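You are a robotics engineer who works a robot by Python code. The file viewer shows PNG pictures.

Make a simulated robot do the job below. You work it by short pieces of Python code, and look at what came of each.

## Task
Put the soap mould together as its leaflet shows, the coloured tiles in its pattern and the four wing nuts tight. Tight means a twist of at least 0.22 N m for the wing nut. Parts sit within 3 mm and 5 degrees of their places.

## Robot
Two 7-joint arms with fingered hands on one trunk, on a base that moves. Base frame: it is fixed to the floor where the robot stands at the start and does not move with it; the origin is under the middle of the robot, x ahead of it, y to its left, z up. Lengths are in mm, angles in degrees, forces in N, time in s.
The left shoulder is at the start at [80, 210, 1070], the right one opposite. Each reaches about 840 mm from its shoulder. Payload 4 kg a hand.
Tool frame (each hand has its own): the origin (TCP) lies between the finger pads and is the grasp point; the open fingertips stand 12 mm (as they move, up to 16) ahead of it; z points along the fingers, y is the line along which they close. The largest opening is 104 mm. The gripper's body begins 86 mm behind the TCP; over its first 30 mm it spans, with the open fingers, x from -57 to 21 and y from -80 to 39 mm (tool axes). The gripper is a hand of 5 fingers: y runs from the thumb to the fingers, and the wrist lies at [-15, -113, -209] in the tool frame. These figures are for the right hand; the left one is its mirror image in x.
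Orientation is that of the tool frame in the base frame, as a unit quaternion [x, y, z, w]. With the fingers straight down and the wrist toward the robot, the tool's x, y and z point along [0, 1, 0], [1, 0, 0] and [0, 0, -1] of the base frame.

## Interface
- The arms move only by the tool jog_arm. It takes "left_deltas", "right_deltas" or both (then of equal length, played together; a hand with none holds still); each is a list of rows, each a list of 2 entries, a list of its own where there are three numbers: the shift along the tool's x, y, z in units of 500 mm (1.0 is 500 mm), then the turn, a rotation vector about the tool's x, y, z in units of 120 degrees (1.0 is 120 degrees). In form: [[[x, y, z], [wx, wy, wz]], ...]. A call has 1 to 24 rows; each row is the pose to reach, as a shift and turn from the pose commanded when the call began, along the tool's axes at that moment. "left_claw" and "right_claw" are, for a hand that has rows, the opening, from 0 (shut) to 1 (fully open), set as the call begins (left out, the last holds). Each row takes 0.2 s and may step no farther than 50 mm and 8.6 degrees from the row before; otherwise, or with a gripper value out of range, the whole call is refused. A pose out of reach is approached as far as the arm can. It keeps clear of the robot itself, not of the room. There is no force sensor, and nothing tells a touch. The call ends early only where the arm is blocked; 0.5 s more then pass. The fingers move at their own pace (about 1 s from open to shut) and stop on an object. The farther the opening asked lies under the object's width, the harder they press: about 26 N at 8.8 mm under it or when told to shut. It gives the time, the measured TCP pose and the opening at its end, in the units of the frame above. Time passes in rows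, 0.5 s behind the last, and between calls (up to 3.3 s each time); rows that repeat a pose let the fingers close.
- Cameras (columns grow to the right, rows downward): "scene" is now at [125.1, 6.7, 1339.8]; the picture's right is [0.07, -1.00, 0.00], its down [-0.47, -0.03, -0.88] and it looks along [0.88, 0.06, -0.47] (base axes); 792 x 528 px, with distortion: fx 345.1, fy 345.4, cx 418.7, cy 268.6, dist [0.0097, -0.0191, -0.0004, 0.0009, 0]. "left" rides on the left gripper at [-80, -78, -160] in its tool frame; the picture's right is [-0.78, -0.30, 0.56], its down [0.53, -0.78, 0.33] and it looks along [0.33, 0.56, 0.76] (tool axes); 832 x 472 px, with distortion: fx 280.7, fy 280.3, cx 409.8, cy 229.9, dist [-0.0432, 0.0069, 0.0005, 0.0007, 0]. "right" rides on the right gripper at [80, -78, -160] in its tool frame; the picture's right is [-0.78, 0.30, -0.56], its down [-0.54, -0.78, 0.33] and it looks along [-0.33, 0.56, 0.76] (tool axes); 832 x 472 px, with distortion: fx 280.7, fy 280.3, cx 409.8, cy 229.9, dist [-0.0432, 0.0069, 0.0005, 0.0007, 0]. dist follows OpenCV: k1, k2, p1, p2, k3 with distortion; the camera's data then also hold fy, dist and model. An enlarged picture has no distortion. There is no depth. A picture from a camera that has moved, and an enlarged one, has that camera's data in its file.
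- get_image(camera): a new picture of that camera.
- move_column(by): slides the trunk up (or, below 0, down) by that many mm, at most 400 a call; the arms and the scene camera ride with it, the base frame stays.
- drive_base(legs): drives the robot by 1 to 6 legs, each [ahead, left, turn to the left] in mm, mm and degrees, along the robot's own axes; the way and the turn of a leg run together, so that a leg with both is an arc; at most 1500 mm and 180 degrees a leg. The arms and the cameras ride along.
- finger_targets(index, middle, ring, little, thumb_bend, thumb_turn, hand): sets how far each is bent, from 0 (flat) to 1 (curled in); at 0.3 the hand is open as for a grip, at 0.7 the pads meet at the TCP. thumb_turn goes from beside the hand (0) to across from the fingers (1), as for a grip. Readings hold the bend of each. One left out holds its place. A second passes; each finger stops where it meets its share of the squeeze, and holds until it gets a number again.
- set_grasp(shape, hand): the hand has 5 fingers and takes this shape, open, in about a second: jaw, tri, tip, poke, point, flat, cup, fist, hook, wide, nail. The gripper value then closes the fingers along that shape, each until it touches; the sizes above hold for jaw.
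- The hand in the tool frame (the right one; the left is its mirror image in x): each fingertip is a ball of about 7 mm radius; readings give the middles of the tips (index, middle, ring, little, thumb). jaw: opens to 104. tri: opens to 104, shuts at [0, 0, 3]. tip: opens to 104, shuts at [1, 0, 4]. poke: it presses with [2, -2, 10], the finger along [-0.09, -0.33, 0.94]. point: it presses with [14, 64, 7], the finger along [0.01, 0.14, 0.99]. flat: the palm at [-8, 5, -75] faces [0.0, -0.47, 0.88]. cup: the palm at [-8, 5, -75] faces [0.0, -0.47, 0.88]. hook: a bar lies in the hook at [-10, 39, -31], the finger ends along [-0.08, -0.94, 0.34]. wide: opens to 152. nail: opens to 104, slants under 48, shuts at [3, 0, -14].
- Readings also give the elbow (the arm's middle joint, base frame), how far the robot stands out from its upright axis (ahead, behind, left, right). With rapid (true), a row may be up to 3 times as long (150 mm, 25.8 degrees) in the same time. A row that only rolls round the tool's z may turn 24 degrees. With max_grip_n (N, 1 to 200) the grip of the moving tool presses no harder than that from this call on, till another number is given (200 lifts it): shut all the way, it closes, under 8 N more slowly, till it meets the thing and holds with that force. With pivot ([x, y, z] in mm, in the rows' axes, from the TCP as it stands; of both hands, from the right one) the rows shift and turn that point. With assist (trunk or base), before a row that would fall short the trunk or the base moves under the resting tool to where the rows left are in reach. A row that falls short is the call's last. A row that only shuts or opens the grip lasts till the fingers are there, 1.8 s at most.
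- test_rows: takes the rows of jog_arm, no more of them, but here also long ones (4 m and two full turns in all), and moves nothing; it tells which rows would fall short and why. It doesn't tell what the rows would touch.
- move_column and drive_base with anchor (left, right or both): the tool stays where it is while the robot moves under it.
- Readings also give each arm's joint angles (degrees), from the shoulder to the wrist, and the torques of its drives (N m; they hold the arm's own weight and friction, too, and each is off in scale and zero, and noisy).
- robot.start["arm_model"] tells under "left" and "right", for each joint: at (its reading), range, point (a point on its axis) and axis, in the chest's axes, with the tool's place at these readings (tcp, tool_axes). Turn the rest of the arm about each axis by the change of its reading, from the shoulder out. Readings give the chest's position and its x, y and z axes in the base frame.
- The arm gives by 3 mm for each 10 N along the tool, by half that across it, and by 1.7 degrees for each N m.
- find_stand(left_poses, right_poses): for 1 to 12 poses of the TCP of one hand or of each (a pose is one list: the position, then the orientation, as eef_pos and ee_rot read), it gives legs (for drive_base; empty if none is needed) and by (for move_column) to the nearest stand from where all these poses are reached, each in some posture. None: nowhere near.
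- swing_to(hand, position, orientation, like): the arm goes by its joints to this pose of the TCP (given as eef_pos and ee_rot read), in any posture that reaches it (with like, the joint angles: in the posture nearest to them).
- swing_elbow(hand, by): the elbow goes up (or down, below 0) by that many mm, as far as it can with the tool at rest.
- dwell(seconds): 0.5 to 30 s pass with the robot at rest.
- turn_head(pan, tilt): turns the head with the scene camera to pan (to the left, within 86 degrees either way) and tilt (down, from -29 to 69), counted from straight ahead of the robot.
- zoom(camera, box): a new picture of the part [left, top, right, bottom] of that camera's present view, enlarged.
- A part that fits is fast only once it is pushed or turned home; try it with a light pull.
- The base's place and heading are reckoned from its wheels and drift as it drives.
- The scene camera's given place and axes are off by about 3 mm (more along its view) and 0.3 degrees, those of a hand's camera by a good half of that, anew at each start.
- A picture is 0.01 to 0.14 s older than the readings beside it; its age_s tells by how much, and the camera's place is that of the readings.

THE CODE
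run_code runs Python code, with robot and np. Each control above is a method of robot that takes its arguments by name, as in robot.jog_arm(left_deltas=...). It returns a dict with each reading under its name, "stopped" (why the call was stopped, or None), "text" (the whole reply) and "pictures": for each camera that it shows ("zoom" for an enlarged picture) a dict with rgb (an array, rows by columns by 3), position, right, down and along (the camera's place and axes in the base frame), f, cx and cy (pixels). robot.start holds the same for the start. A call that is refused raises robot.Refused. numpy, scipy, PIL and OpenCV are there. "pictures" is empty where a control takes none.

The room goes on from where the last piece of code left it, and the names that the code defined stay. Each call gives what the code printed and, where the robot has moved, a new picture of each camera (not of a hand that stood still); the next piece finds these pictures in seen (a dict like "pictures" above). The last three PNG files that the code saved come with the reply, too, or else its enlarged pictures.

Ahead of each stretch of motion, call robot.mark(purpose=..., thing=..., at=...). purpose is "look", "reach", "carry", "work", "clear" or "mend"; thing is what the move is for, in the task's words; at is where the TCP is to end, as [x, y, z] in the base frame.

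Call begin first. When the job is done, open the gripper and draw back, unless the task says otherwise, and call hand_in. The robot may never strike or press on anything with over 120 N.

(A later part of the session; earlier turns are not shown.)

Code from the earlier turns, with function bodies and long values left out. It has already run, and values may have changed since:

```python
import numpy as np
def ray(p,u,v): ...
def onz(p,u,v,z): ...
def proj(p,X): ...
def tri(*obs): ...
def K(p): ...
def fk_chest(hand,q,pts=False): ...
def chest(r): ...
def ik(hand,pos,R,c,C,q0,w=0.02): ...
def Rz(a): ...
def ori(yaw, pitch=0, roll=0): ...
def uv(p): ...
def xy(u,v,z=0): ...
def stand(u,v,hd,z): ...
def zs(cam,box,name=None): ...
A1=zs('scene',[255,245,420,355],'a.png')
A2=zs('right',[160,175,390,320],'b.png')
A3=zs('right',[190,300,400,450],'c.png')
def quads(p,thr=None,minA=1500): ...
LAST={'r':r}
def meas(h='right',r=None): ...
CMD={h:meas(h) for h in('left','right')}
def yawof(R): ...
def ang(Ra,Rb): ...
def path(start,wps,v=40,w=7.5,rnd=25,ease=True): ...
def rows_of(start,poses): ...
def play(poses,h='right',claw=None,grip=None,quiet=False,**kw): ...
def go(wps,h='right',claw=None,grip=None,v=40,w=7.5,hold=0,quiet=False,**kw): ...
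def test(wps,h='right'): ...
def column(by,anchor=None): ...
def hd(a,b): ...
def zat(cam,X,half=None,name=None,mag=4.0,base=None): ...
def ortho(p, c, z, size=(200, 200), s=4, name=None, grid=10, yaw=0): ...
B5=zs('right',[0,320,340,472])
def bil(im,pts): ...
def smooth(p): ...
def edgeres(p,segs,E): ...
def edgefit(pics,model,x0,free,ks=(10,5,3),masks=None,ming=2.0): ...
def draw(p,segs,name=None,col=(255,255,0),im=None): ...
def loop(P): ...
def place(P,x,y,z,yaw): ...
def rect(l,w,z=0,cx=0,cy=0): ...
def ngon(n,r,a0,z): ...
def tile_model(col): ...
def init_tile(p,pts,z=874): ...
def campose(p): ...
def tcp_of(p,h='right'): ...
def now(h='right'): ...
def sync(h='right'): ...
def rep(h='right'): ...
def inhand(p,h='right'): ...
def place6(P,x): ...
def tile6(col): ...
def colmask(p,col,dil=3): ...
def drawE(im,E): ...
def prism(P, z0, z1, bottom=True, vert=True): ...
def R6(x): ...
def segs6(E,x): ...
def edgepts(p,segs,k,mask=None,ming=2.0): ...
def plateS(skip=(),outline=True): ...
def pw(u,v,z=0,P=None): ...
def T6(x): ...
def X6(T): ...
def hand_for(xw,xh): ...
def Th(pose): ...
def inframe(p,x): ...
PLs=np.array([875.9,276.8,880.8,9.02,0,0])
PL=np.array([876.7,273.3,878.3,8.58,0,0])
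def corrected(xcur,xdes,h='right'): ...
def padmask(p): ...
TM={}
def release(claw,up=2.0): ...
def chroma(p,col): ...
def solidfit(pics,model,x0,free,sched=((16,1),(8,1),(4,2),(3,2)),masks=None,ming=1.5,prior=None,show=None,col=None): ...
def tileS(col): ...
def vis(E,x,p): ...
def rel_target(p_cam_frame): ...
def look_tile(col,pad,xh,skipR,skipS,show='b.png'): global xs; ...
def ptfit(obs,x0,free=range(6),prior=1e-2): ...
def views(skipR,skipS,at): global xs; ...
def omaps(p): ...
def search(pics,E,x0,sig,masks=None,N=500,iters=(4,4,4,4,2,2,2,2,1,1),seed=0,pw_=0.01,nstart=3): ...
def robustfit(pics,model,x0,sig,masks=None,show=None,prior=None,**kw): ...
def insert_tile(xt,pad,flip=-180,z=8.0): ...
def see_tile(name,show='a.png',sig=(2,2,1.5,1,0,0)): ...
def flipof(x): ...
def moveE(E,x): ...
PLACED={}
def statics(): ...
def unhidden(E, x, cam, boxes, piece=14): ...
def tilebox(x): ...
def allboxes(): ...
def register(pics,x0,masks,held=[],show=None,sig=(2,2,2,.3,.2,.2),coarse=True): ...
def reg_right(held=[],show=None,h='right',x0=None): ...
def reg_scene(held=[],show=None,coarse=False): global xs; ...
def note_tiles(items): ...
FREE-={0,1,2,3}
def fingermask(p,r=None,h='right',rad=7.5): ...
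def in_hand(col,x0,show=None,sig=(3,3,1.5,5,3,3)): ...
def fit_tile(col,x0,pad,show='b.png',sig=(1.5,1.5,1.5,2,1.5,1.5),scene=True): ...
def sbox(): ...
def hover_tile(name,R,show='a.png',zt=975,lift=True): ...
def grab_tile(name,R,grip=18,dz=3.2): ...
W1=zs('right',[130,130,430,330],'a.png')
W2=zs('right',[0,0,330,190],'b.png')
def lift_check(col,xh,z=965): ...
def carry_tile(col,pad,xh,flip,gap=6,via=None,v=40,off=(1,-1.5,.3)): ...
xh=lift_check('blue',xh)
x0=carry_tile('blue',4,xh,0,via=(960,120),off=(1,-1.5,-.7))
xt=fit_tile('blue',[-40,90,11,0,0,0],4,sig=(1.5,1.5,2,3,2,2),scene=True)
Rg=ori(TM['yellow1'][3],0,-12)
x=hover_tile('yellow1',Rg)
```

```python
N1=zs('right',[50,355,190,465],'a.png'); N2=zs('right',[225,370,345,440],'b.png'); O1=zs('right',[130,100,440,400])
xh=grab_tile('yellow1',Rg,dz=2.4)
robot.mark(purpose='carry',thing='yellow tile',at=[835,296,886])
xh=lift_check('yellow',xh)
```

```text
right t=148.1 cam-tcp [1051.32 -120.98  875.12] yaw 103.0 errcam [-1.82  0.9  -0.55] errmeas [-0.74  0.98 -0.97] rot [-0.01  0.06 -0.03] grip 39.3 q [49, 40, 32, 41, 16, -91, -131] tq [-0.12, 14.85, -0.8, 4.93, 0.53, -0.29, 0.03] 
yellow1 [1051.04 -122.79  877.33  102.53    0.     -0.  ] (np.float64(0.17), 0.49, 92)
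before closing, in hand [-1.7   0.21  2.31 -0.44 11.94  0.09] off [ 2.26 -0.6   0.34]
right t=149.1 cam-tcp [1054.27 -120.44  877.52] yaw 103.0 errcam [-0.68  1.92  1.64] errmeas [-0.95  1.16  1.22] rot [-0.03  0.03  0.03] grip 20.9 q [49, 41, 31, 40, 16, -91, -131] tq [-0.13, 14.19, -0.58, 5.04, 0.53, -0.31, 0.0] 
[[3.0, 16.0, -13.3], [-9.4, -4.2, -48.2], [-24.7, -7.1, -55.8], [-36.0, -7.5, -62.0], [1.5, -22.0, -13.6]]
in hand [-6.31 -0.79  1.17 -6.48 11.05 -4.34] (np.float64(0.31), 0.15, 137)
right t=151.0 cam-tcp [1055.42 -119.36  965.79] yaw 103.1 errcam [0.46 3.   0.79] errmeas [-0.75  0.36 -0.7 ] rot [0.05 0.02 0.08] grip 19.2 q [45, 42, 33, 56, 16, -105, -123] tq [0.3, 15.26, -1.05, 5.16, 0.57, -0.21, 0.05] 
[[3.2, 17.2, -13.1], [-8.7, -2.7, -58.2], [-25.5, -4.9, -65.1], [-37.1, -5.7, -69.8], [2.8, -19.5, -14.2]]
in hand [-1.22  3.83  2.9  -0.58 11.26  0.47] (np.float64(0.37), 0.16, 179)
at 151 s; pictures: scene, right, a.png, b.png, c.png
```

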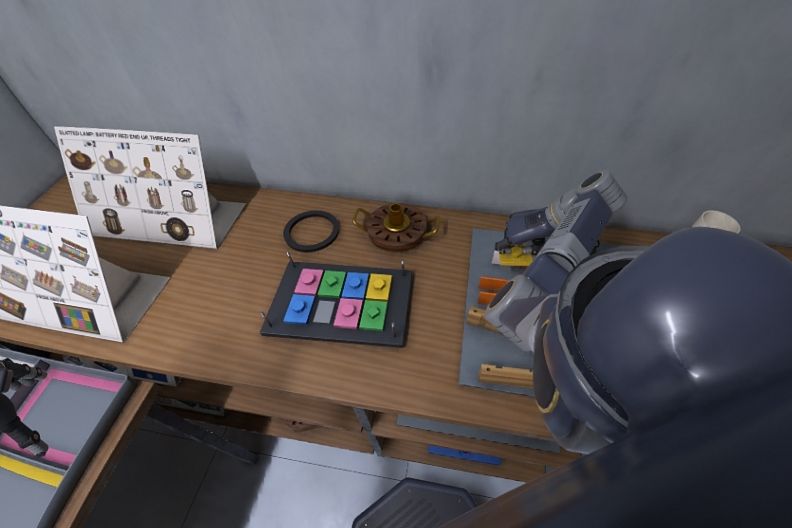

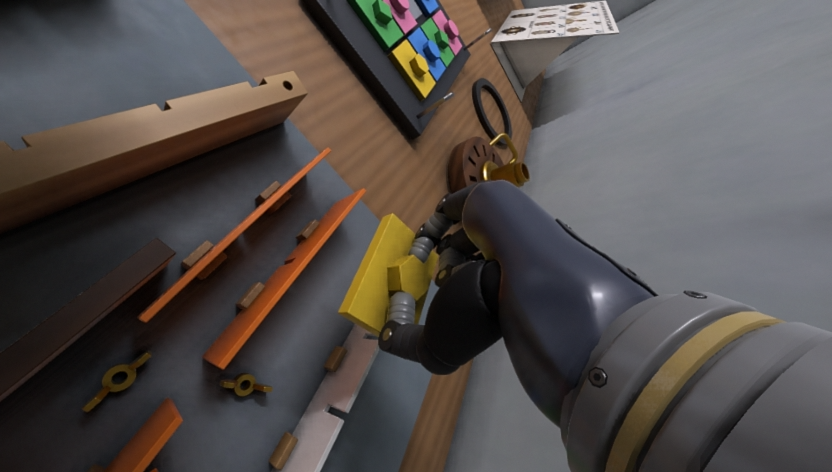

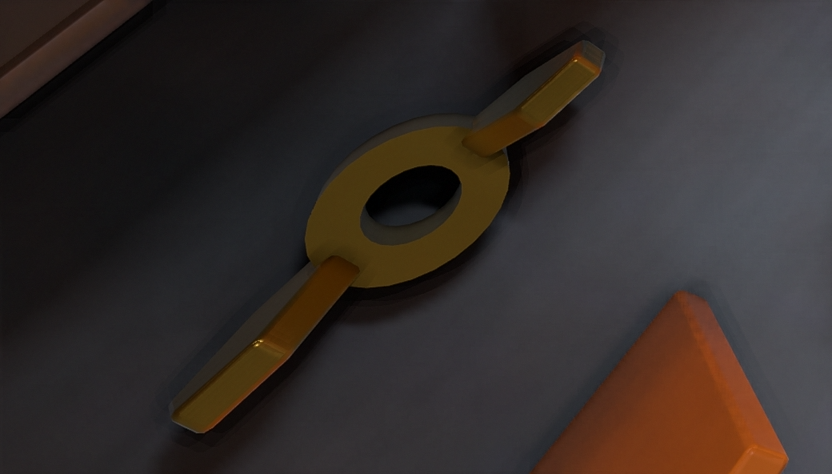

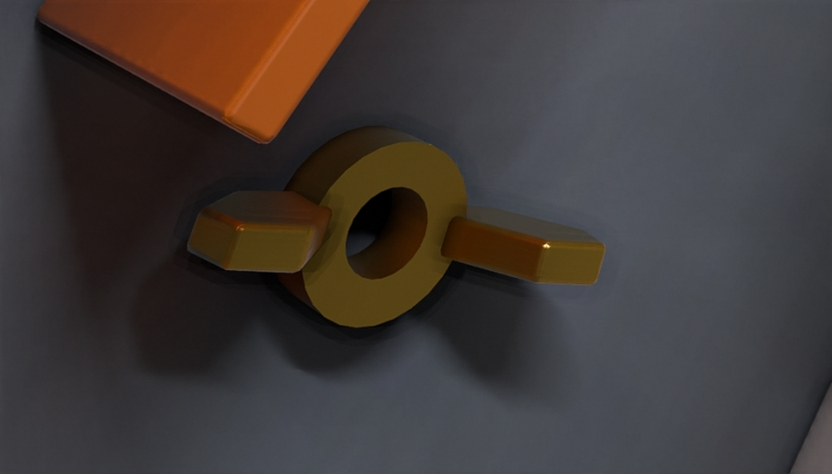

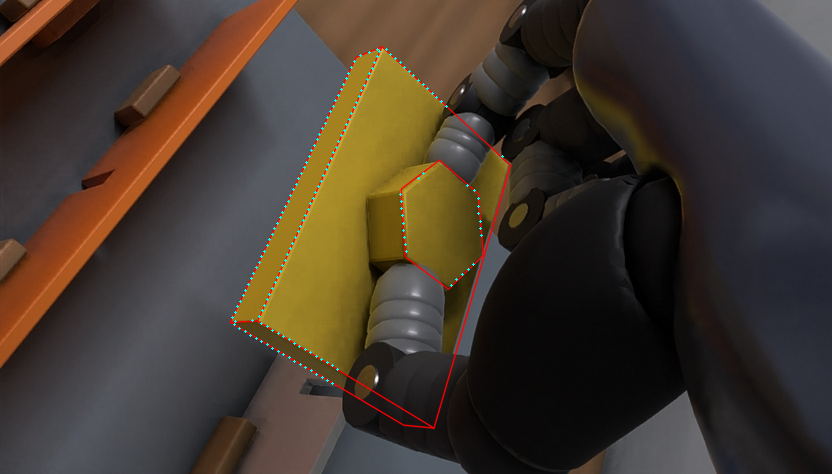

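```python
x0=carry_tile('yellow',5,xh,0,via=(930,90),off=(1.5,-2,-.5),gap=8)
xt=fit_tile('yellow',x0,5,scene=False)
```

```text
yaw 103.00161881917272 -> 9.241613949668514
every row is in reach
right fingertips at the last pose, as now bent (base frame): [[851.0, 300.0, 910.0], [833.0, 294.0, 956.0], [832.0, 279.0, 966.0], [833.0, 268.0, 974.0], [815.0, 294.0, 911.0]]
right t=154.8 cam-tcp [835.16 295.08 898.9 ] yaw 9.7 errcam [-0.92  4.16  0.89] errmeas [-1.48  3.07  1.69] rot [ 0.03 -0.27  0.5 ] grip 18.9 q [-34, 36, 20, 49, -50, -75, 62] tq [-0.27, 13.68, -1.21, 6.6, -0.84, 0.12, 0.0] 
[[3.2, 17.2, -13.1], [-8.7, -2.7, -58.2], [-25.5, -4.9, -65.1], [-37.1, -5.7, -69.8], [2.8, -19.5, -14.2]]
in hand [-1.06  3.75  1.59 -0.5  12.13 -0.2 ] (np.float64(0.43), 0.17, 188)
R [877.93 272.42 878.46   8.65   0.07  -0.22] (0.21, 0.15, 354)
tile [-39.97  32.89  21.48   0.61   0.73  -0.65] (np.float64(0.45), 0.16, 190) | in hand [-1.1   3.78  1.71 -0.51 12.07 -0.14]
at 155 s; pictures: scene, right, c.png, a.png, b.png
```

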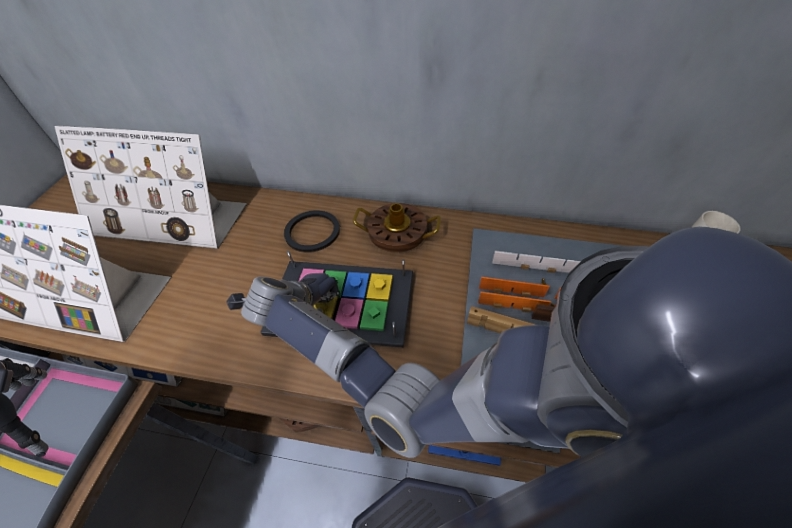

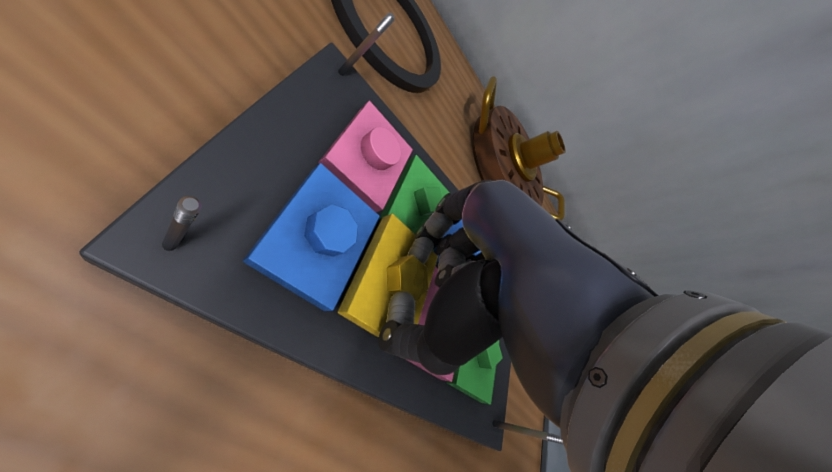

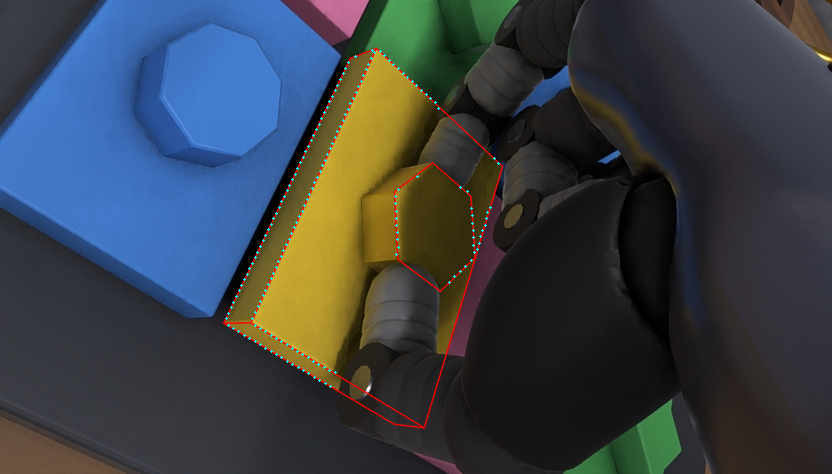

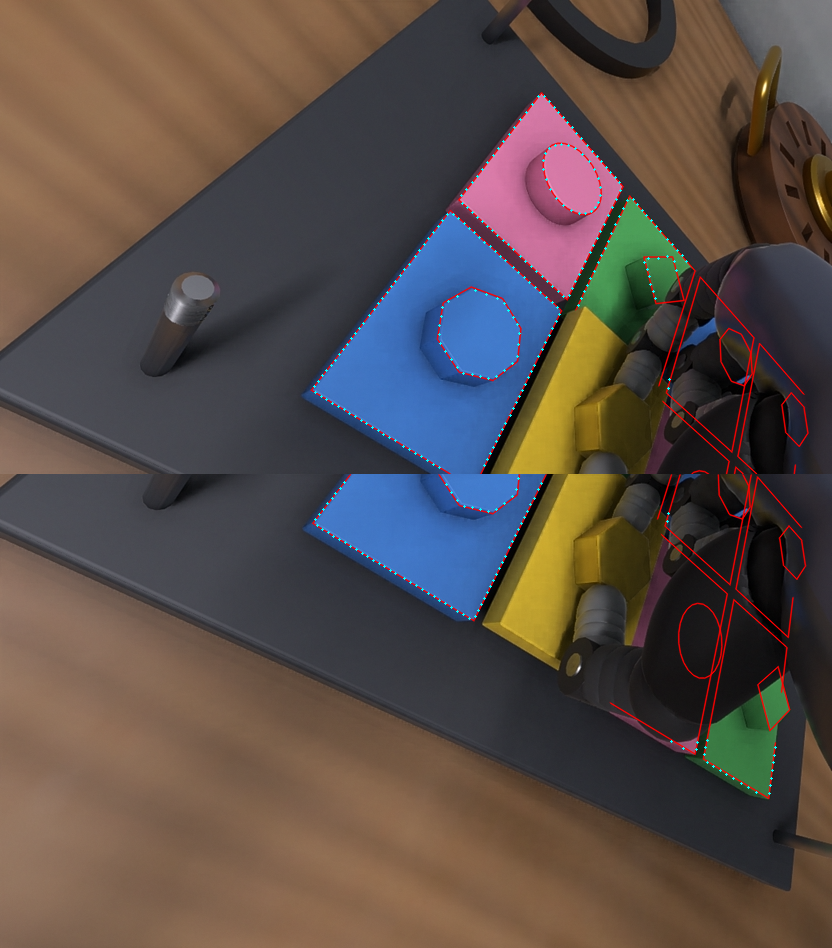

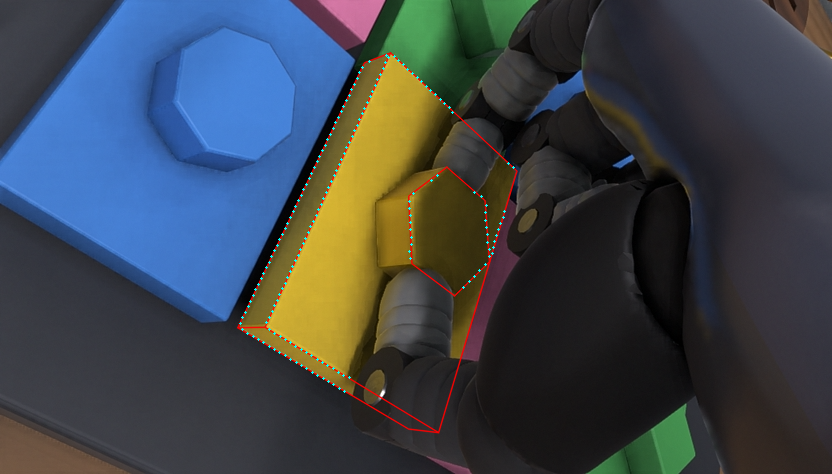

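```python
xr,e=reg_right([(xt,[-40,-30,-12],[40,30,2])])
RODP=[inframe(zs('right',[120,180,260,262],'c.png'),xr),inframe(zs('right',[300,5,440,85]),xr)]
insert_tile(xt,5,flipof(xt),z=8)
xt=fit_tile('yellow',[-40,30,11,0,0,0],5,sig=(1.5,1.5,2,3,2,2),scene=False)
```

```text
right t=156.0 cam-tcp [835.4  291.21 886.97] yaw 8.8 errcam [-0.97  3.21  2.35] errmeas [-2.67  2.3   1.58] rot [ 0.15 -0.19  0.18] grip 19.2 q [-34, 37, 20, 46, -51, -74, 64] tq [-0.18, 10.98, -0.96, 4.14, -0.29, 0.06, 0.07] 
[[3.2, 17.2, -13.1], [-8.7, -2.7, -58.2], [-25.5, -4.9, -65.1], [-37.1, -5.7, -69.8], [2.8, -19.5, -14.2]]
R [877.96 271.49 878.08   8.58   0.16  -0.21] (0.2, 0.16, 369)
tile [-39.73  28.72   8.76  -0.11  -1.98   0.23] (np.float64(0.37), 0.18, 164) | in hand [-0.62  2.82  0.39 -0.34 10.06  0.01]
at 156 s; pictures: scene, right, c.png, a.png, b.png
```

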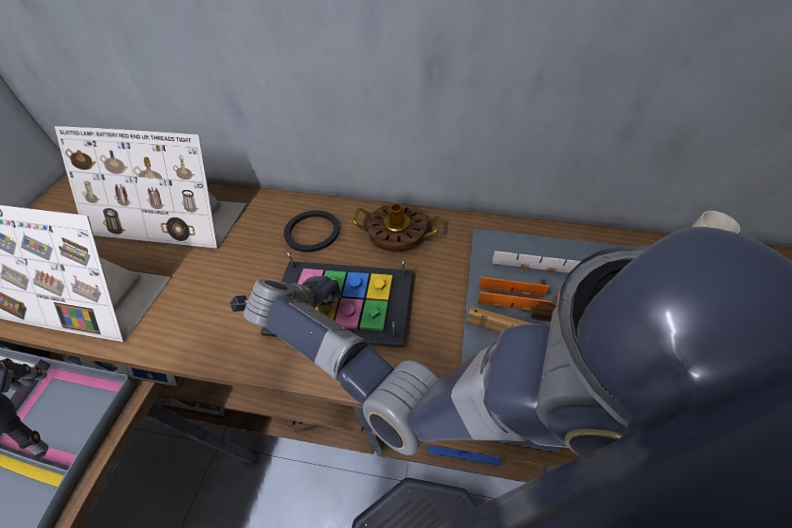

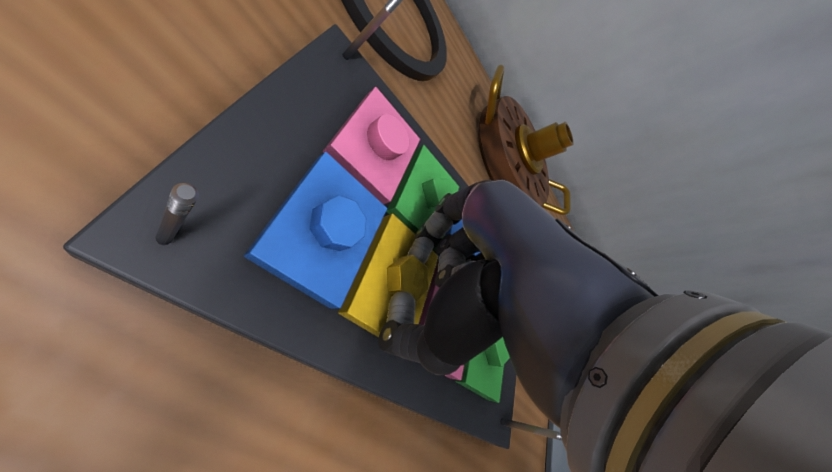

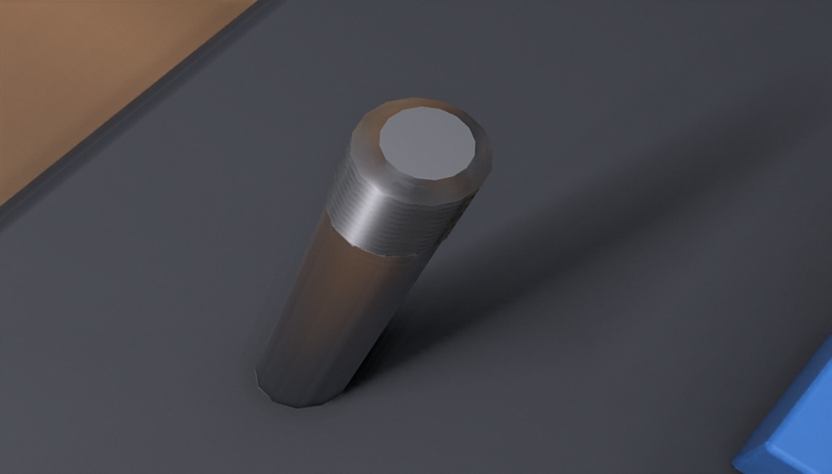

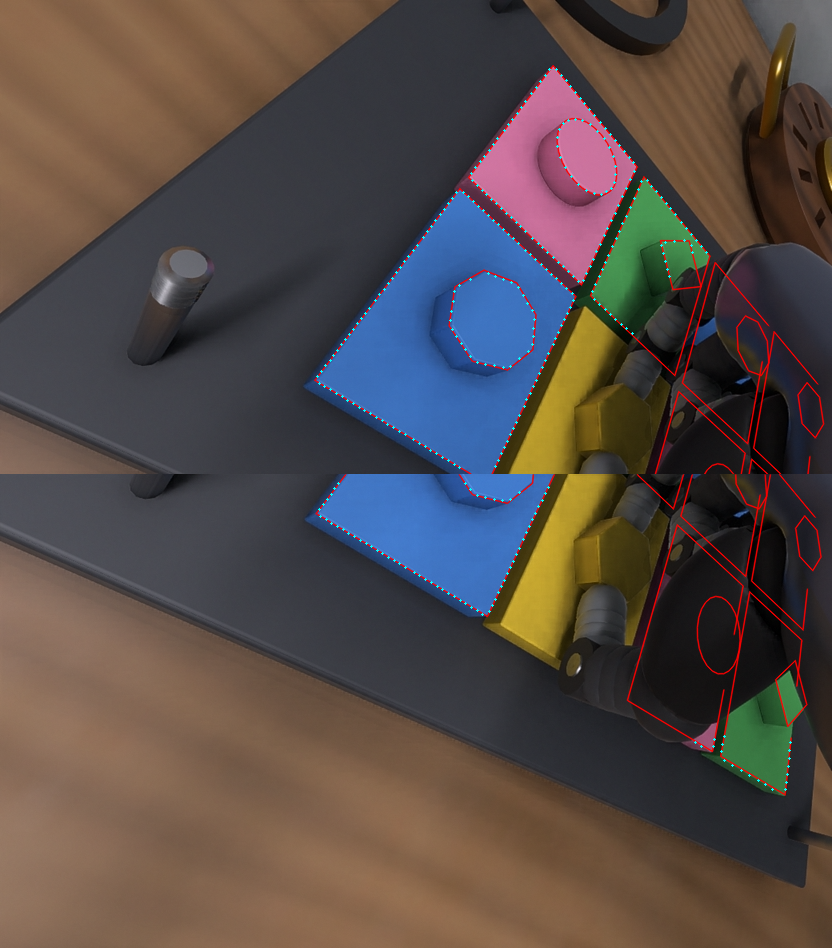

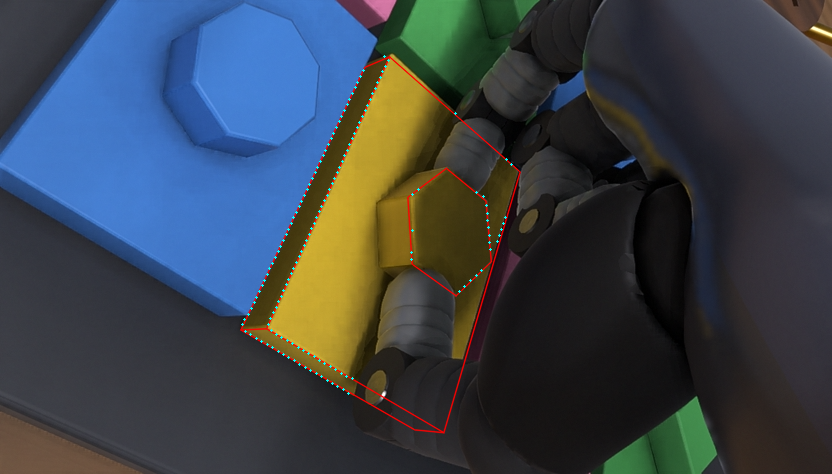

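```python
FREE.discard(5); PLACED[5]=('yellow',np.r_[-39.7,29.9,10.15,0,0,0])
b=onz(RODP[0],300,377,0); print('FL base',b,[onz(RODP[0],427,143,z) for z in(58,59,60,61,62)])
print('top dia',np.linalg.norm(onz(RODP[0],380,140,60)-onz(RODP[0],475,147,60)),'rod dia',np.linalg.norm(onz(RODP[0],350,148,59)-onz(RODP[0],493,160,59)))
xa,e,n=solidfit([A1],plateS(outline=False),PLs,range(6),sched=((6,2),(3,2)),prior=[.01,.01,.01,.01,3,3]); xb,e,n=solidfit([A2,A3],plateS(outline=False),PL,range(6),sched=((6,2),(3,2)),prior=[.01,.01,.01,.01,3,3])
a1,a2,a3=inframe(A1,xa),inframe(A2,xb),inframe(A3,xb)
for n,o in [('FL base',[(a1,80,385),(a2,142,146)]),('FL top',[(a1,37,321),(a2,133,88)]),('BL base',[(a1,191,105),(a2,528,79)]),('BL top',[(a1,159,33),(a2,560,29)]),('FR base',[(a1,668,435),(a3,308,370)]),('FR top',[(a1,662,374),(a3,328,406)]),('BR base',[(a1,711,144),(a3,644,159)]),('FLc',[(a1,27,416),(a2,73,113)]),('FRc',[(a1,709,474),(a3,274,449)]),('BLc',[(a1,166,77),(a2,546,43)])]:
    print(n,tri(*o))
print('wall2 hole R',tri((W1,551,83),(B5,702,435)))
for z in (916,917,918):
  print(z,[onz(W1,*v,z)[:2].round(1).tolist() for v in [(385,346),(377,421),(464,368),(382,264),(361,273),(321,223),(341,216)]])
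for n,p,pts in [('w2',B5,[(702,435),(718,468),(740,413),(657,455),(662,437),(636,433),(627,447),(497,414),(503,398),(491,397),(484,411),(328,372),(337,355),(323,354),(311,367),(128,324),(141,306),(122,302),(107,317)]),('w1',W2,[(255,77),(217,76),(198,53),(234,53),(455,330),(425,335),(408,312),(438,307)])]:
    print(n,[onz(p,*v,917)[:2].round(1).tolist() for v in pts])
```

```text
FL base [-88.27 145.88   0.  ] [array([-86.19, 146.44,  58.  ]), array([-86.52, 146.35,  59.  ]), array([-86.85, 146.26,  60.  ]), array([-87.17, 146.17,  61.  ]), array([-87.5 , 146.08,  62.  ])]
top dia 4.016844743875618 rod dia 6.074868886839502
FL base (array([-87.78, 145.8 ,  -0.03]), [0.3, 0.3])
FL top (array([-87.29, 146.16,  60.83]), [0.3, 0.3])
BL base (array([ 90.19, 147.11,  -3.08]), [0.5, 0.5])
BL top (array([ 90.17, 147.07,  58.94]), [0.0, 0.0])
FR base (array([ -87.62, -146.04,   -0.11]), [0.3, 0.3])
FR top (array([ -88.2 , -146.61,   61.73]), [0.2, 0.2])
BR base (array([  88.58, -146.15,   -0.28]), [0.5, 0.5])
FLc (array([-106.67,  165.68,    0.11]), [0.1, 0.1])
FRc (array([-106.22, -167.32,   -1.21]), [0.8, 0.8])
BLc (array([108.49, 167.34,  -3.04]), [0.5, 0.5])
wall2 hole R (array([ 874.06, -345.53,  918.59]), [0.1, 0.1])
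916 [[804.9, -389.3], [796.6, -402.1], [816.1, -401.7], [812.9, -373.0], [808.4, -373.0], [806.9, -359.7], [810.9, -359.8]]
917 [[804.7, -389.4], [796.4, -402.1], [815.8, -401.7], [812.6, -373.2], [808.1, -373.2], [806.6, -360.0], [810.7, -360.1]]
918 [[804.5, -389.5], [796.2, -402.1], [815.5, -401.8], [812.4, -373.4], [807.9, -373.4], [806.4, -360.3], [810.4, -360.4]]
w2 [[873.7, -346.0], [863.2, -358.4], [883.2, -359.8], [865.1, -329.9], [871.2, -329.0], [871.4, -317.6], [866.6, -316.3], [871.6, -262.4], [876.7, -261.7], [876.5, -257.4], [872.0, -257.5], [877.1, -202.3], [882.2, -201.8], [881.9, -197.7], [877.8, -196.7], [882.1, -142.7], [887.2, -142.4], [887.5, -137.3], [883.0, -136.7]]
w1 [[797.9, -245.1], [792.6, -245.5], [791.9, -240.4], [797.0, -239.7], [804.6, -305.5], [799.5, -305.7], [799.1, -300.2], [804.2, -299.8]]
at 156 s; pictures: none, as the robot has not moved
```

```python
UP=np.array([0,0,1.])
def circ(cx,cy,r,z,n=10): 
    P=ngon(n,r/np.cos(np.pi/n),0,z)+[cx,cy,0]; return [(a,b,UP,UP) for a,b in loop(P)]
def grooved(L,W,H,gr,side):
    # top at z=0, long axis y, grooves (centre,width,depth) in the face x=side*W/2
    xf=side*W/2; nf=np.array([side,0,0.]); ey=np.array([0,1.,0]); E=[]
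    ys=[-L/2]+[c+s*w/2 for c,w,d in sorted(gr) for s in(-1,1)]+[L/2]
    for i in range(0,len(ys),2):
        E+=[(np.array([xf,ys[i],0]),np.array([xf,ys[i+1],0]),UP,nf),(np.array([xf,ys[i],-H]),np.array([xf,ys[i+1],-H]),-UP,nf)]
    for c,w,d in gr:
        xi=xf-side*d; a,b=c-w/2,c+w/2
        E+=[(np.array([xf,a,0]),np.array([xi,a,0]),UP,ey),(np.array([xf,b,0]),np.array([xi,b,0]),UP,-ey),(np.array([xi,a,0]),np.array([xi,b,0]),UP,nf),
            (np.array([xf,a,0]),np.array([xf,a,-H]),nf,nf),(np.array([xf,b,0]),np.array([xf,b,-H]),nf,nf)]
    for z,n in((0,UP),(-H,-UP)):
        E+=[(np.array([-xf,-L/2,z]),np.array([-xf,L/2,z]),n,-nf)]+[(np.array([-xf,s*L/2,z]),np.array([xf,s*L/2,z]),n,s*ey) for s in(-1,1)]
    E+=[(np.array([t*xf,s*L/2,0]),np.array([t*xf,s*L/2,-H]),t*nf,s*ey) for s in(-1,1) for t in(-1,1)]
    return E
WD=np.array([318,20,50,5,5,13,123,146,3.7,60.])
def wallS(side):
    def m(x):
        L,W,H,gw,gd,ww,wc,hc,hr,pt=x[6:] if len(x)>6 else WD
        return grooved(L,W,H,[(c,gw,gd) for c in(-pt,0,pt)]+[(c,ww,gd) for c in(-wc,wc)],side)+circ(0,hc,hr,0)+circ(0,-hc,hr,0)
    return m
PM={}
x,e=robustfit([B5],wallS(-1),[886,-200.3,918,-4.9,0,0],(2,2,1,1,0,0)); print('w2',x,e)
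x,e,n=solidfit([B5],wallS(-1),np.r_[x,WD],[0,1,2,3,7,9,10,11,12,13,14],sched=((4,2),(3,2)),show='a.png',prior=[.05]*16); print(x,e); PM['w2']=x[:6]
x,e=robustfit([W1,W2],wallS(1),[787.5,-244.3,918,6.6,0,0],(2,2,1,1,0,0)); print('w1',x,e)
x,e,n=solidfit([W1,W2],wallS(1),np.r_[x,WD],[0,1,2,3,6,7,8,9,10,11,12,13,14],sched=((4,2),(3,2)),show='b.png',prior=[.05]*16); print(x,e); PM['w1']=x[:6]
```

```text
w2 [ 885.81 -202.57  912.46   -5.13    0.      0.  ] (np.float64(0.45), 0.17, 229)
[ 888.16 -198.96  922.99   -5.12    0.      0.    318.     19.27   50.     -7.05    4.87   12.81  123.71  145.34    3.75   60.  ] 0.07
w1 [ 788.44 -245.29  914.      6.71   -0.      0.  ] (np.float64(0.13), 0.14, 355)
[ 788.45 -245.12  913.88    6.71   -0.      0.    318.34   20.01   51.78    4.67    4.99   12.77  122.55  144.76    4.     60.  ] 0.13
at 156 s; pictures: a.png, b.png
```

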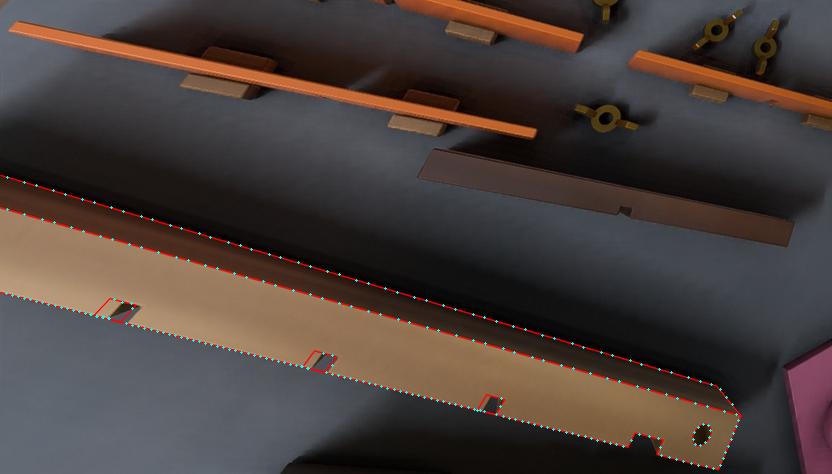

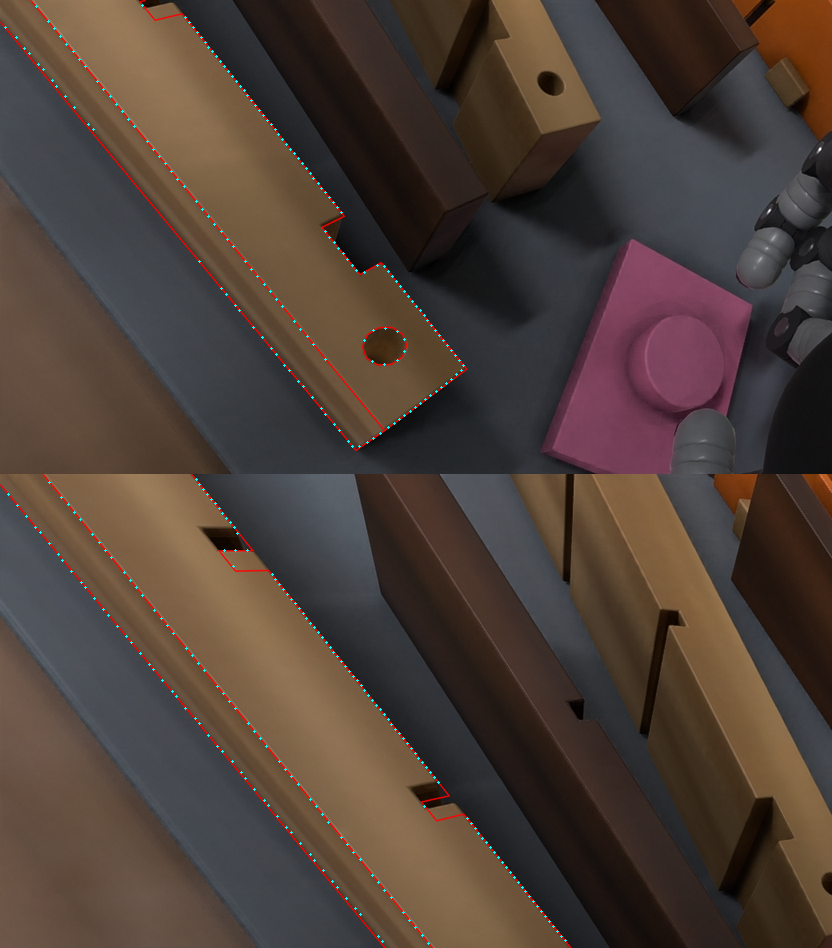

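```python
WD=np.array([318,20,50,5,5,13,124,146,3.9,60.])
x,e,n=solidfit([B5],wallS(-1),np.r_[[886.8,-200.1,918,-5.1,0,0],WD],[0,1,2,3,6,7,9,10,11,12,13,14],sched=((5,2),(4,2),(3,2)),show='a.png',prior=[.05]*16); print(x,e); PM['w2']=x[:6]
x,e,n=solidfit([W1,W2],wallS(1),np.r_[[787.5,-244.3,918,6.7,0,0],WD],[0,1,2,3,6,7,9,10,11,12,13,14],sched=((8,2),(5,2),(3,2)),show='b.png',prior=[.05]*16); print(x,e); PM['w1']=x[:6]
```

```text
[ 887.06 -200.34  917.96   -5.13    0.      0.    318.84   19.58   50.      5.3     4.99   12.98  123.65  145.59    3.8    60.  ] 0.07
[ 787.46 -244.72  918.08    6.71    0.      0.    319.31   19.46   50.      5.25    4.88   13.14  123.69  145.63    3.91   60.  ] 0.13
at 156 s; pictures: a.png, b.png
```

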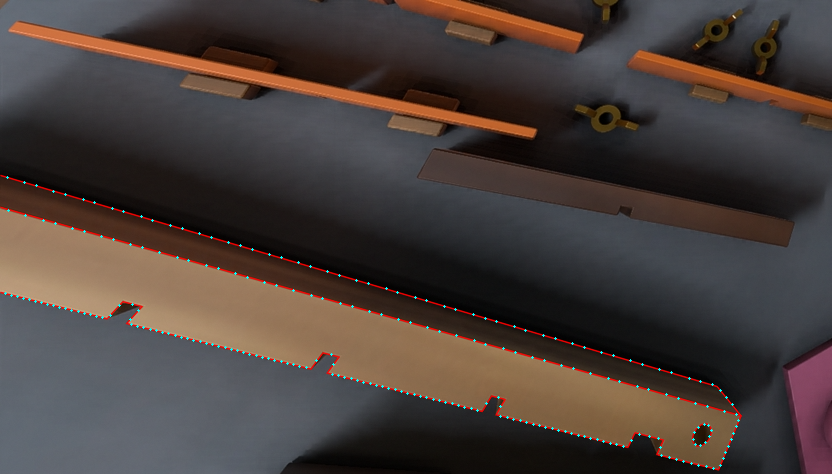

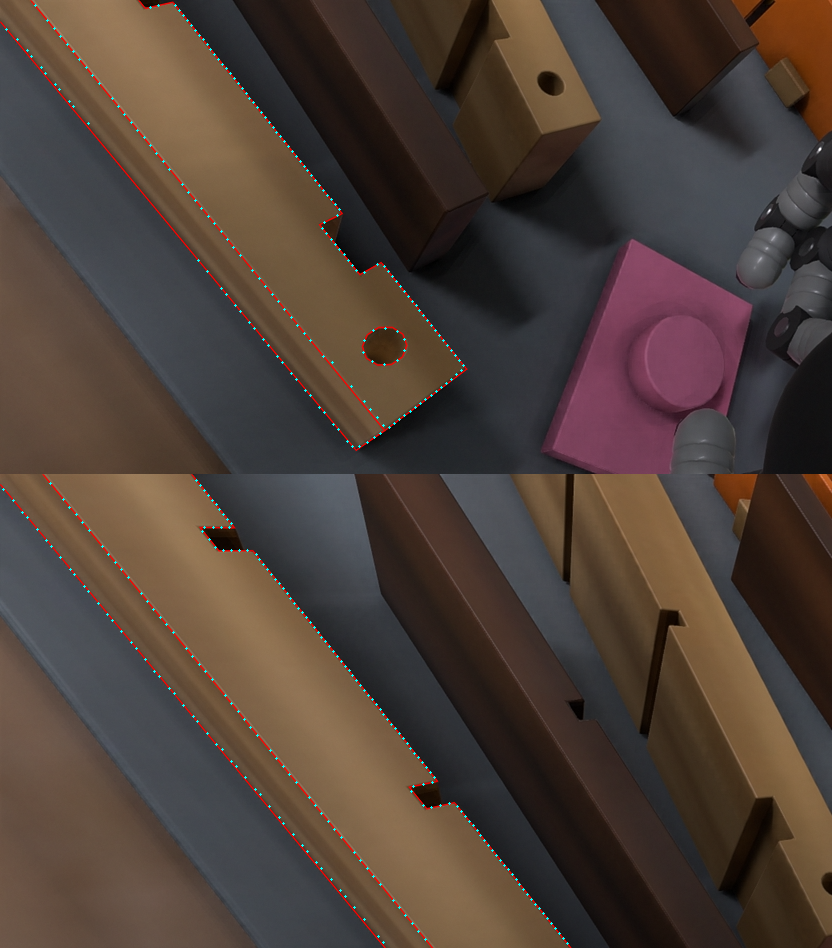

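```python
WD=np.array([319.3,19.6,50,5.2,5,13.1,123.7,145.7,3.9,60.])
print([onz(W1,*v,918).round(1) for v in [(446,212),(486,195)]],[onz(W2,*v,918).round(1) for v in [(583,226),(595,247)]])
c0,C0=chest(LAST['r']); qn=np.array(LAST['r']['right_joint angles'])
poses={'w2 pick':((887,-200,902),-5),'w2 lift':((887,-200,990),-5),'w2 over':((964,286,980),8.6),'w2 down':((964,286,912),8.6),'w1 pick':((787,-245,902),6.7),'w1 lift':((787,-245,990),6.7),'w1 mid':((830,-50,990),7),'w1 over':((790,260,980),8.6),'w1 down':((790,260,912),8.6)}
for dz in(0,60,90):
    print(dz)
    for n,(p,y) in poses.items():
        out=[]
        for q0 in([-20,10,40,100,0,-90,0],[70,30,-30,100,20,-90,0]):
            q_,e=ik('right',p,ori(y),c0+[0,0,dz],C0,np.array(q0,float)); out.append((np.round(q_).astype(int).tolist(),round(e,1)))
        print('  ',n,out)
```

```text
[array([ 830.2, -368.1,  918. ]), array([ 840.9, -367.9,  918. ])] [array([ 839.8, -283.5,  918. ]), array([ 839.7, -289.4,  918. ])]
0
   w2 pick [([6, -26, 41, 107, 10, -51, 12], np.float64(0.0)), ([79, -17, -8, 107, 10, -55, -20], np.float64(0.0))]
   w2 lift [([6, -21, 49, 121, 13, -70, 6], np.float64(0.0)), ([81, -12, -11, 121, 8, -74, -16], np.float64(0.0))]
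   w2 over [([-18, 43, 22, 56, -40, -68, 44], np.float64(0.0)), ([12, 46, -40, 56, -5, -76, 64], np.float64(0.0))]
   w2 down [([-16, 41, 21, 45, -42, -58, 51], np.float64(0.0)), ([9, 44, -41, 45, -7, -65, 69], np.float64(0.0))]
   w1 pick [([15, -49, 39, 112, 40, -36, -16], np.float64(0.0)), ([85, -26, 12, 112, 37, -67, -62], np.float64(0.0))]
   w1 lift [([27, -43, 48, 127, 44, -60, -24], np.float64(0.0)), ([91, -22, 11, 127, 35, -84, -54], np.float64(0.0))]
   w1 mid [([-10, -27, 23, 128, -10, -73, 34], np.float64(0.0)), ([59, -27, -25, 128, -14, -66, 4], np.float64(0.0))]
   w1 over [([-42, 25, 22, 83, -41, -86, 58], np.float64(0.0)), ([7, 31, -50, 83, -14, -97, 78], np.float64(0.0))]
   w1 down [([-42, 21, 22, 73, -41, -76, 65], np.float64(0.0)), ([7, 27, -52, 73, -16, -86, 83], np.float64(0.0))]
60
   w2 pick [([5, -25, 38, 96, 7, -40, 14], np.float64(0.0)), ([78, -17, -7, 96, 12, -44, -23], np.float64(0.0))]
   w2 lift [([6, -25, 43, 112, 11, -56, 10], np.float64(0.0)), ([79, -16, -9, 112, 9, -61, -19], np.float64(0.0))]
   w2 over [([-16, 41, 22, 46, -42, -59, 50], np.float64(0.0)), ([10, 44, -41, 46, -7, -67, 69], np.float64(0.0))]
   w2 down [([-12, 43, 16, 30, -46, -49, 62], np.float64(0.0)), ([5, 45, -42, 30, -8, -54, 75], np.float64(0.0))]
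   w1 pick [([3, -50, 34, 100, 32, -22, -2], np.float64(0.0)), ([84, -25, 12, 100, 40, -57, -68], np.float64(0.0))]
   w1 lift [([20, -48, 41, 117, 42, -43, -19], np.float64(0.0)), ([87, -25, 12, 117, 36, -72, -59], np.float64(0.0))]
   w1 mid [([-7, -29, 18, 118, -14, -60, 40], np.float64(0.0)), ([61, -31, -22, 118, -12, -53, 2], np.float64(0.0))]
   w1 over [([-42, 22, 22, 75, -41, -78, 64], np.float64(0.0)), ([7, 27, -51, 75, -16, -87, 83], np.float64(0.0))]
   w1 down [([-41, 21, 22, 63, -43, -67, 72], np.float64(0.0)), ([5, 26, -52, 63, -17, -77, 89], np.float64(0.0))]
90
   w2 pick [([5, -24, 38, 89, 6, -35, 15], np.float64(0.0)), ([77, -16, -7, 89, 14, -39, -25], np.float64(0.0))]
   w2 lift [([6, -26, 41, 107, 9, -50, 12], np.float64(0.0)), ([79, -17, -8, 107, 10, -55, -20], np.float64(0.0))]
   w2 over [([-15, 41, 20, 40, -43, -55, 54], np.float64(0.0)), ([8, 44, -41, 40, -7, -62, 71], np.float64(0.0))]
   w2 down [([-9, 46, 10, 18, -47, -43, 71], np.float64(0.1)), ([1, 48, -44, 18, -7, -46, 80], np.float64(0.1))]
   w1 pick [([-1, -49, 33, 93, 28, -17, 3], np.float64(0.0)), ([83, -23, 12, 93, 42, -53, -72], np.float64(0.0))]
   w1 lift [([14, -50, 38, 112, 39, -35, -15], np.float64(0.0)), ([85, -26, 12, 112, 37, -66, -62], np.float64(0.0))]
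   w1 mid [([-6, -29, 17, 113, -16, -55, 42], np.float64(0.0)), ([62, -31, -22, 113, -11, -47, 1], np.float64(0.0))]
   w1 over [([-42, 21, 22, 70, -41, -73, 68], np.float64(0.0)), ([7, 26, -52, 70, -16, -83, 85], np.float64(0.0))]
   w1 down [([-40, 21, 21, 56, -45, -63, 76], np.float64(0.0)), ([2, 26, -52, 56, -17, -72, 93], np.float64(0.0))]
at 156 s; pictures: none, as the robot has not moved
```

```python
robot.mark(purpose='clear',thing='yellow tile',at=[835,291,975])
release(.37,2)
x=PM['w2']; Rg=ori(x[3]); pg=x[:3]+Rg@np.array([8,0,0])
robot.mark(purpose='reach',thing='back long wall',at=[round(pg[0]),round(pg[1]),901])
c,Rc=CMD['right']; w=[(c+[0,0,30],Rc,25),(c+[3,-25,90],ori(8,0,-10)),((890,30,985),ori(2)),(np.r_[pg[:2],965],Rg)]
test(w); go(w,v=48)
r=robot.set_grasp(shape='jaw',hand='right'); LAST['r']=r
r=go([(np.r_[pg[:2],955],Rg,4),(np.r_[pg[:2],943],Rg,5)],claw=.36); print(r['right_fingertips'])
def handpics(boxes,h='right'):
    ps=[zs(h,b) for b in boxes]; return ps,[fingermask(p,h=h,rad=8) for p in ps]
note_tiles([(5,'yellow')])
```

```text
every row is in reach
right fingertips at the last pose, as now bent (base frame): [[913.0, -193.0, 979.0], [882.0, -200.0, 1012.0], [878.0, -216.0, 1022.0], [876.0, -227.0, 1027.0], [860.0, -187.0, 979.0]]
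right t=161.5 cam-tcp [ 886.33 -190.16  965.34] yaw -5.2 errcam [-1.45  2.21  0.34] errmeas [-2.17  1.37 -0.8 ] rot [-0.17  0.1  -0.03] grip 38.4 q [-12, -34, 52, 118, 11, -62, 26] tq [0.02, -1.93, 2.06, 6.14, -0.49, 0.67, 0.06] 
right t=164.1 cam-tcp [ 888.34 -190.12  942.86] yaw -5.1 errcam [ 0.57  2.24 -0.14] errmeas [-0.47  0.47 -0.8 ] rot [-0.13  0.11  0.07] grip 36.7 q [-11, -34, 50, 115, 10, -57, 26] tq [0.18, -2.53, 2.13, 6.01, -0.42, 0.77, 0.05] 
[[5.9, 25.1, 3.3], [-10.9, 26.5, 3.4], [-26.9, 26.8, 0.2], [-43.7, 29.0, -12.2], [-0.4, -27.5, 3.2]]
5 yellow [-40.07  29.75  10.15   0.02   0.    -0.  ] (np.float64(0.73), 0.19, 117)
at 164 s; pictures: scene, right, 588_zoom.png, 589_zoom.png, 591_zoom.png
```

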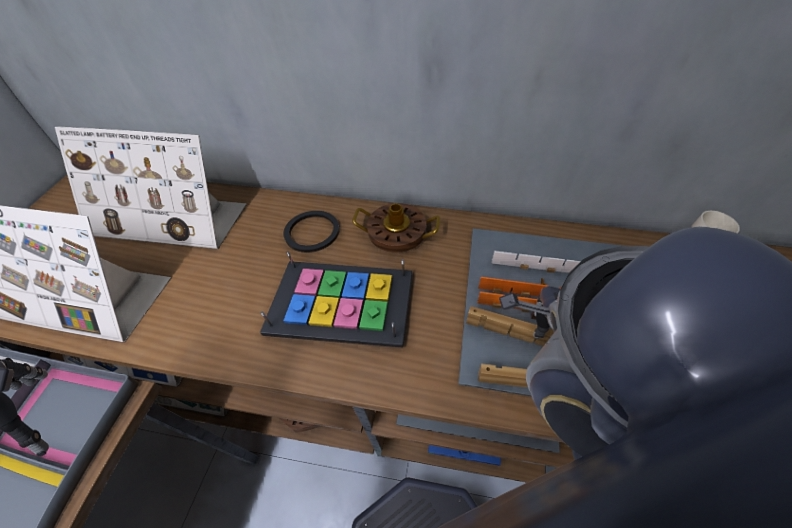

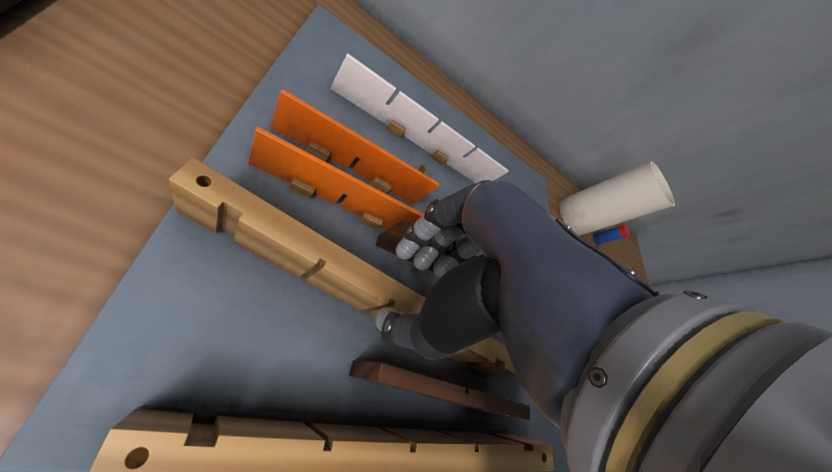

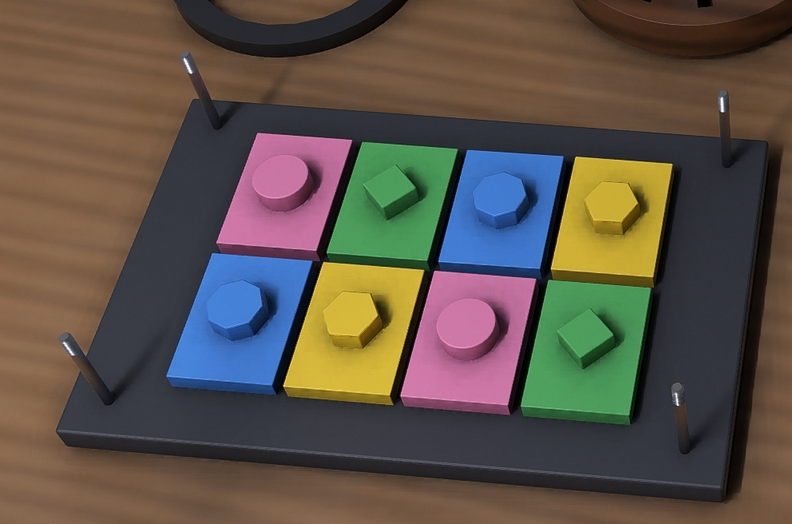

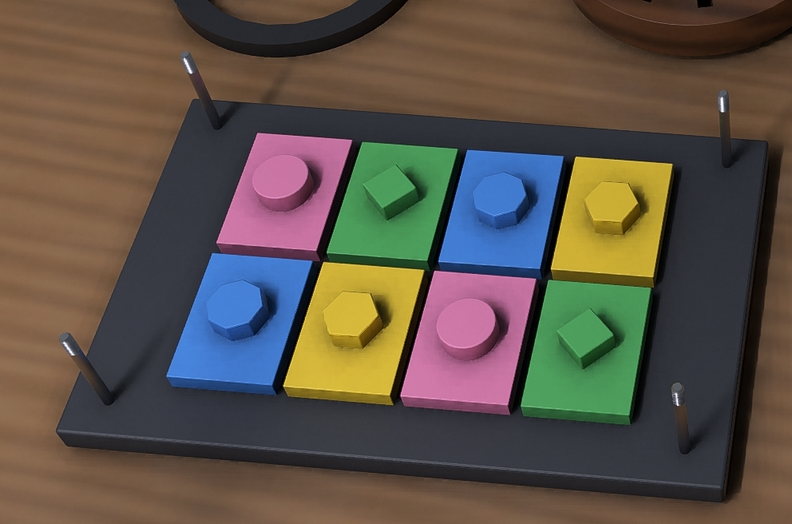

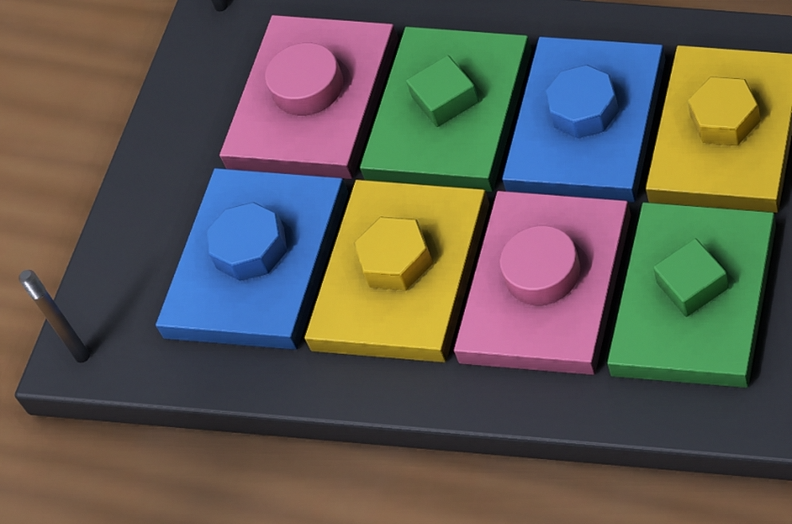

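```python
def endS(side):
    def m(x):
        L,W,H,gw,gd=x[6:] if len(x)>6 else ED
        return grooved(L,W,H,[(0,gw,gd)],side)
    return m
ED=np.array([163.3,11.6,50,5.2,5.])
ps,ms=handpics([[150,140,420,330],[370,280,560,400]])
x,e=robustfit(ps,wallS(-1),PM['w2'],(2,2,1,.5,0,0),ms,'a.png',nstart=2); print(x,e); PM['w2']=x
P=zs('right',[335,345,545,435]); xb_,e=robustfit([P],endS(1),[828,-286.5,918,5,0,0],(2,2,1,1,0,0),[fingermask(P)],'b.png',nstart=2); print(xb_,e); PM['endB']=xb_
DV=zs('right',[235,40,520,260]); DVr=LAST['r']
def grab_wall(name,model,dz,xo,claw=None,grip=200,R=None,ypre=1.0):
    x=PM[name]; R=ori(x[3]) if R is None else R; p=rel_target(x[:3]+R@np.array([xo,ypre,0])+[0,0,-dz])
    go([(np.r_[p[:2],x[2]+16],R,12),(p,R,14)],claw=claw)
    xh=X6(np.linalg.inv(Th(now()))@T6(x))
    r=play([CMD['right']],claw=0,grip=grip); print(r['right_fingertips'],xh); return xh
xh=grab_wall('w2',wallS(-1),16,8)
```

```text
[ 887.3  -198.81  917.     -5.15   -0.      0.  ] (np.float64(0.19), 0.34, 387)
[ 834.07 -285.35  916.31    1.28    0.     -0.  ] (np.float64(0.51), 0.37, 204)
right t=165.5 cam-tcp [ 889.   -191.38  901.54] yaw -4.9 errcam [0.56 1.8  0.4 ] errmeas [0.25 1.08 0.96] rot [-0.08  0.07  0.26] grip 36.6 q [-9, -33, 45, 108, 6, -50, 28] tq [-0.18, -1.51, 2.09, 6.45, -0.43, 0.73, 0.01] 
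right t=166.8 cam-tcp [ 888.82 -191.52  901.66] yaw -4.8 errcam [0.37 1.66 0.52] errmeas [-0.05  0.98  1.06] rot [-0.14  0.12  0.36] grip 13.6 q [-10, -33, 45, 108, 7, -50, 27] tq [-0.55, -2.13, 2.47, 6.45, -0.33, 0.77, 0.07] 
[[4.8, 12.8, 4.4], [-10.3, 13.7, 3.5], [-28.6, 13.4, -1.1], [-43.8, 12.2, -11.9], [1.5, -15.8, 2.8]] [-1.08 -7.57 15.45 -0.26  0.08 -0.06]
at 167 s; pictures: scene, right, a.png, b.png
```

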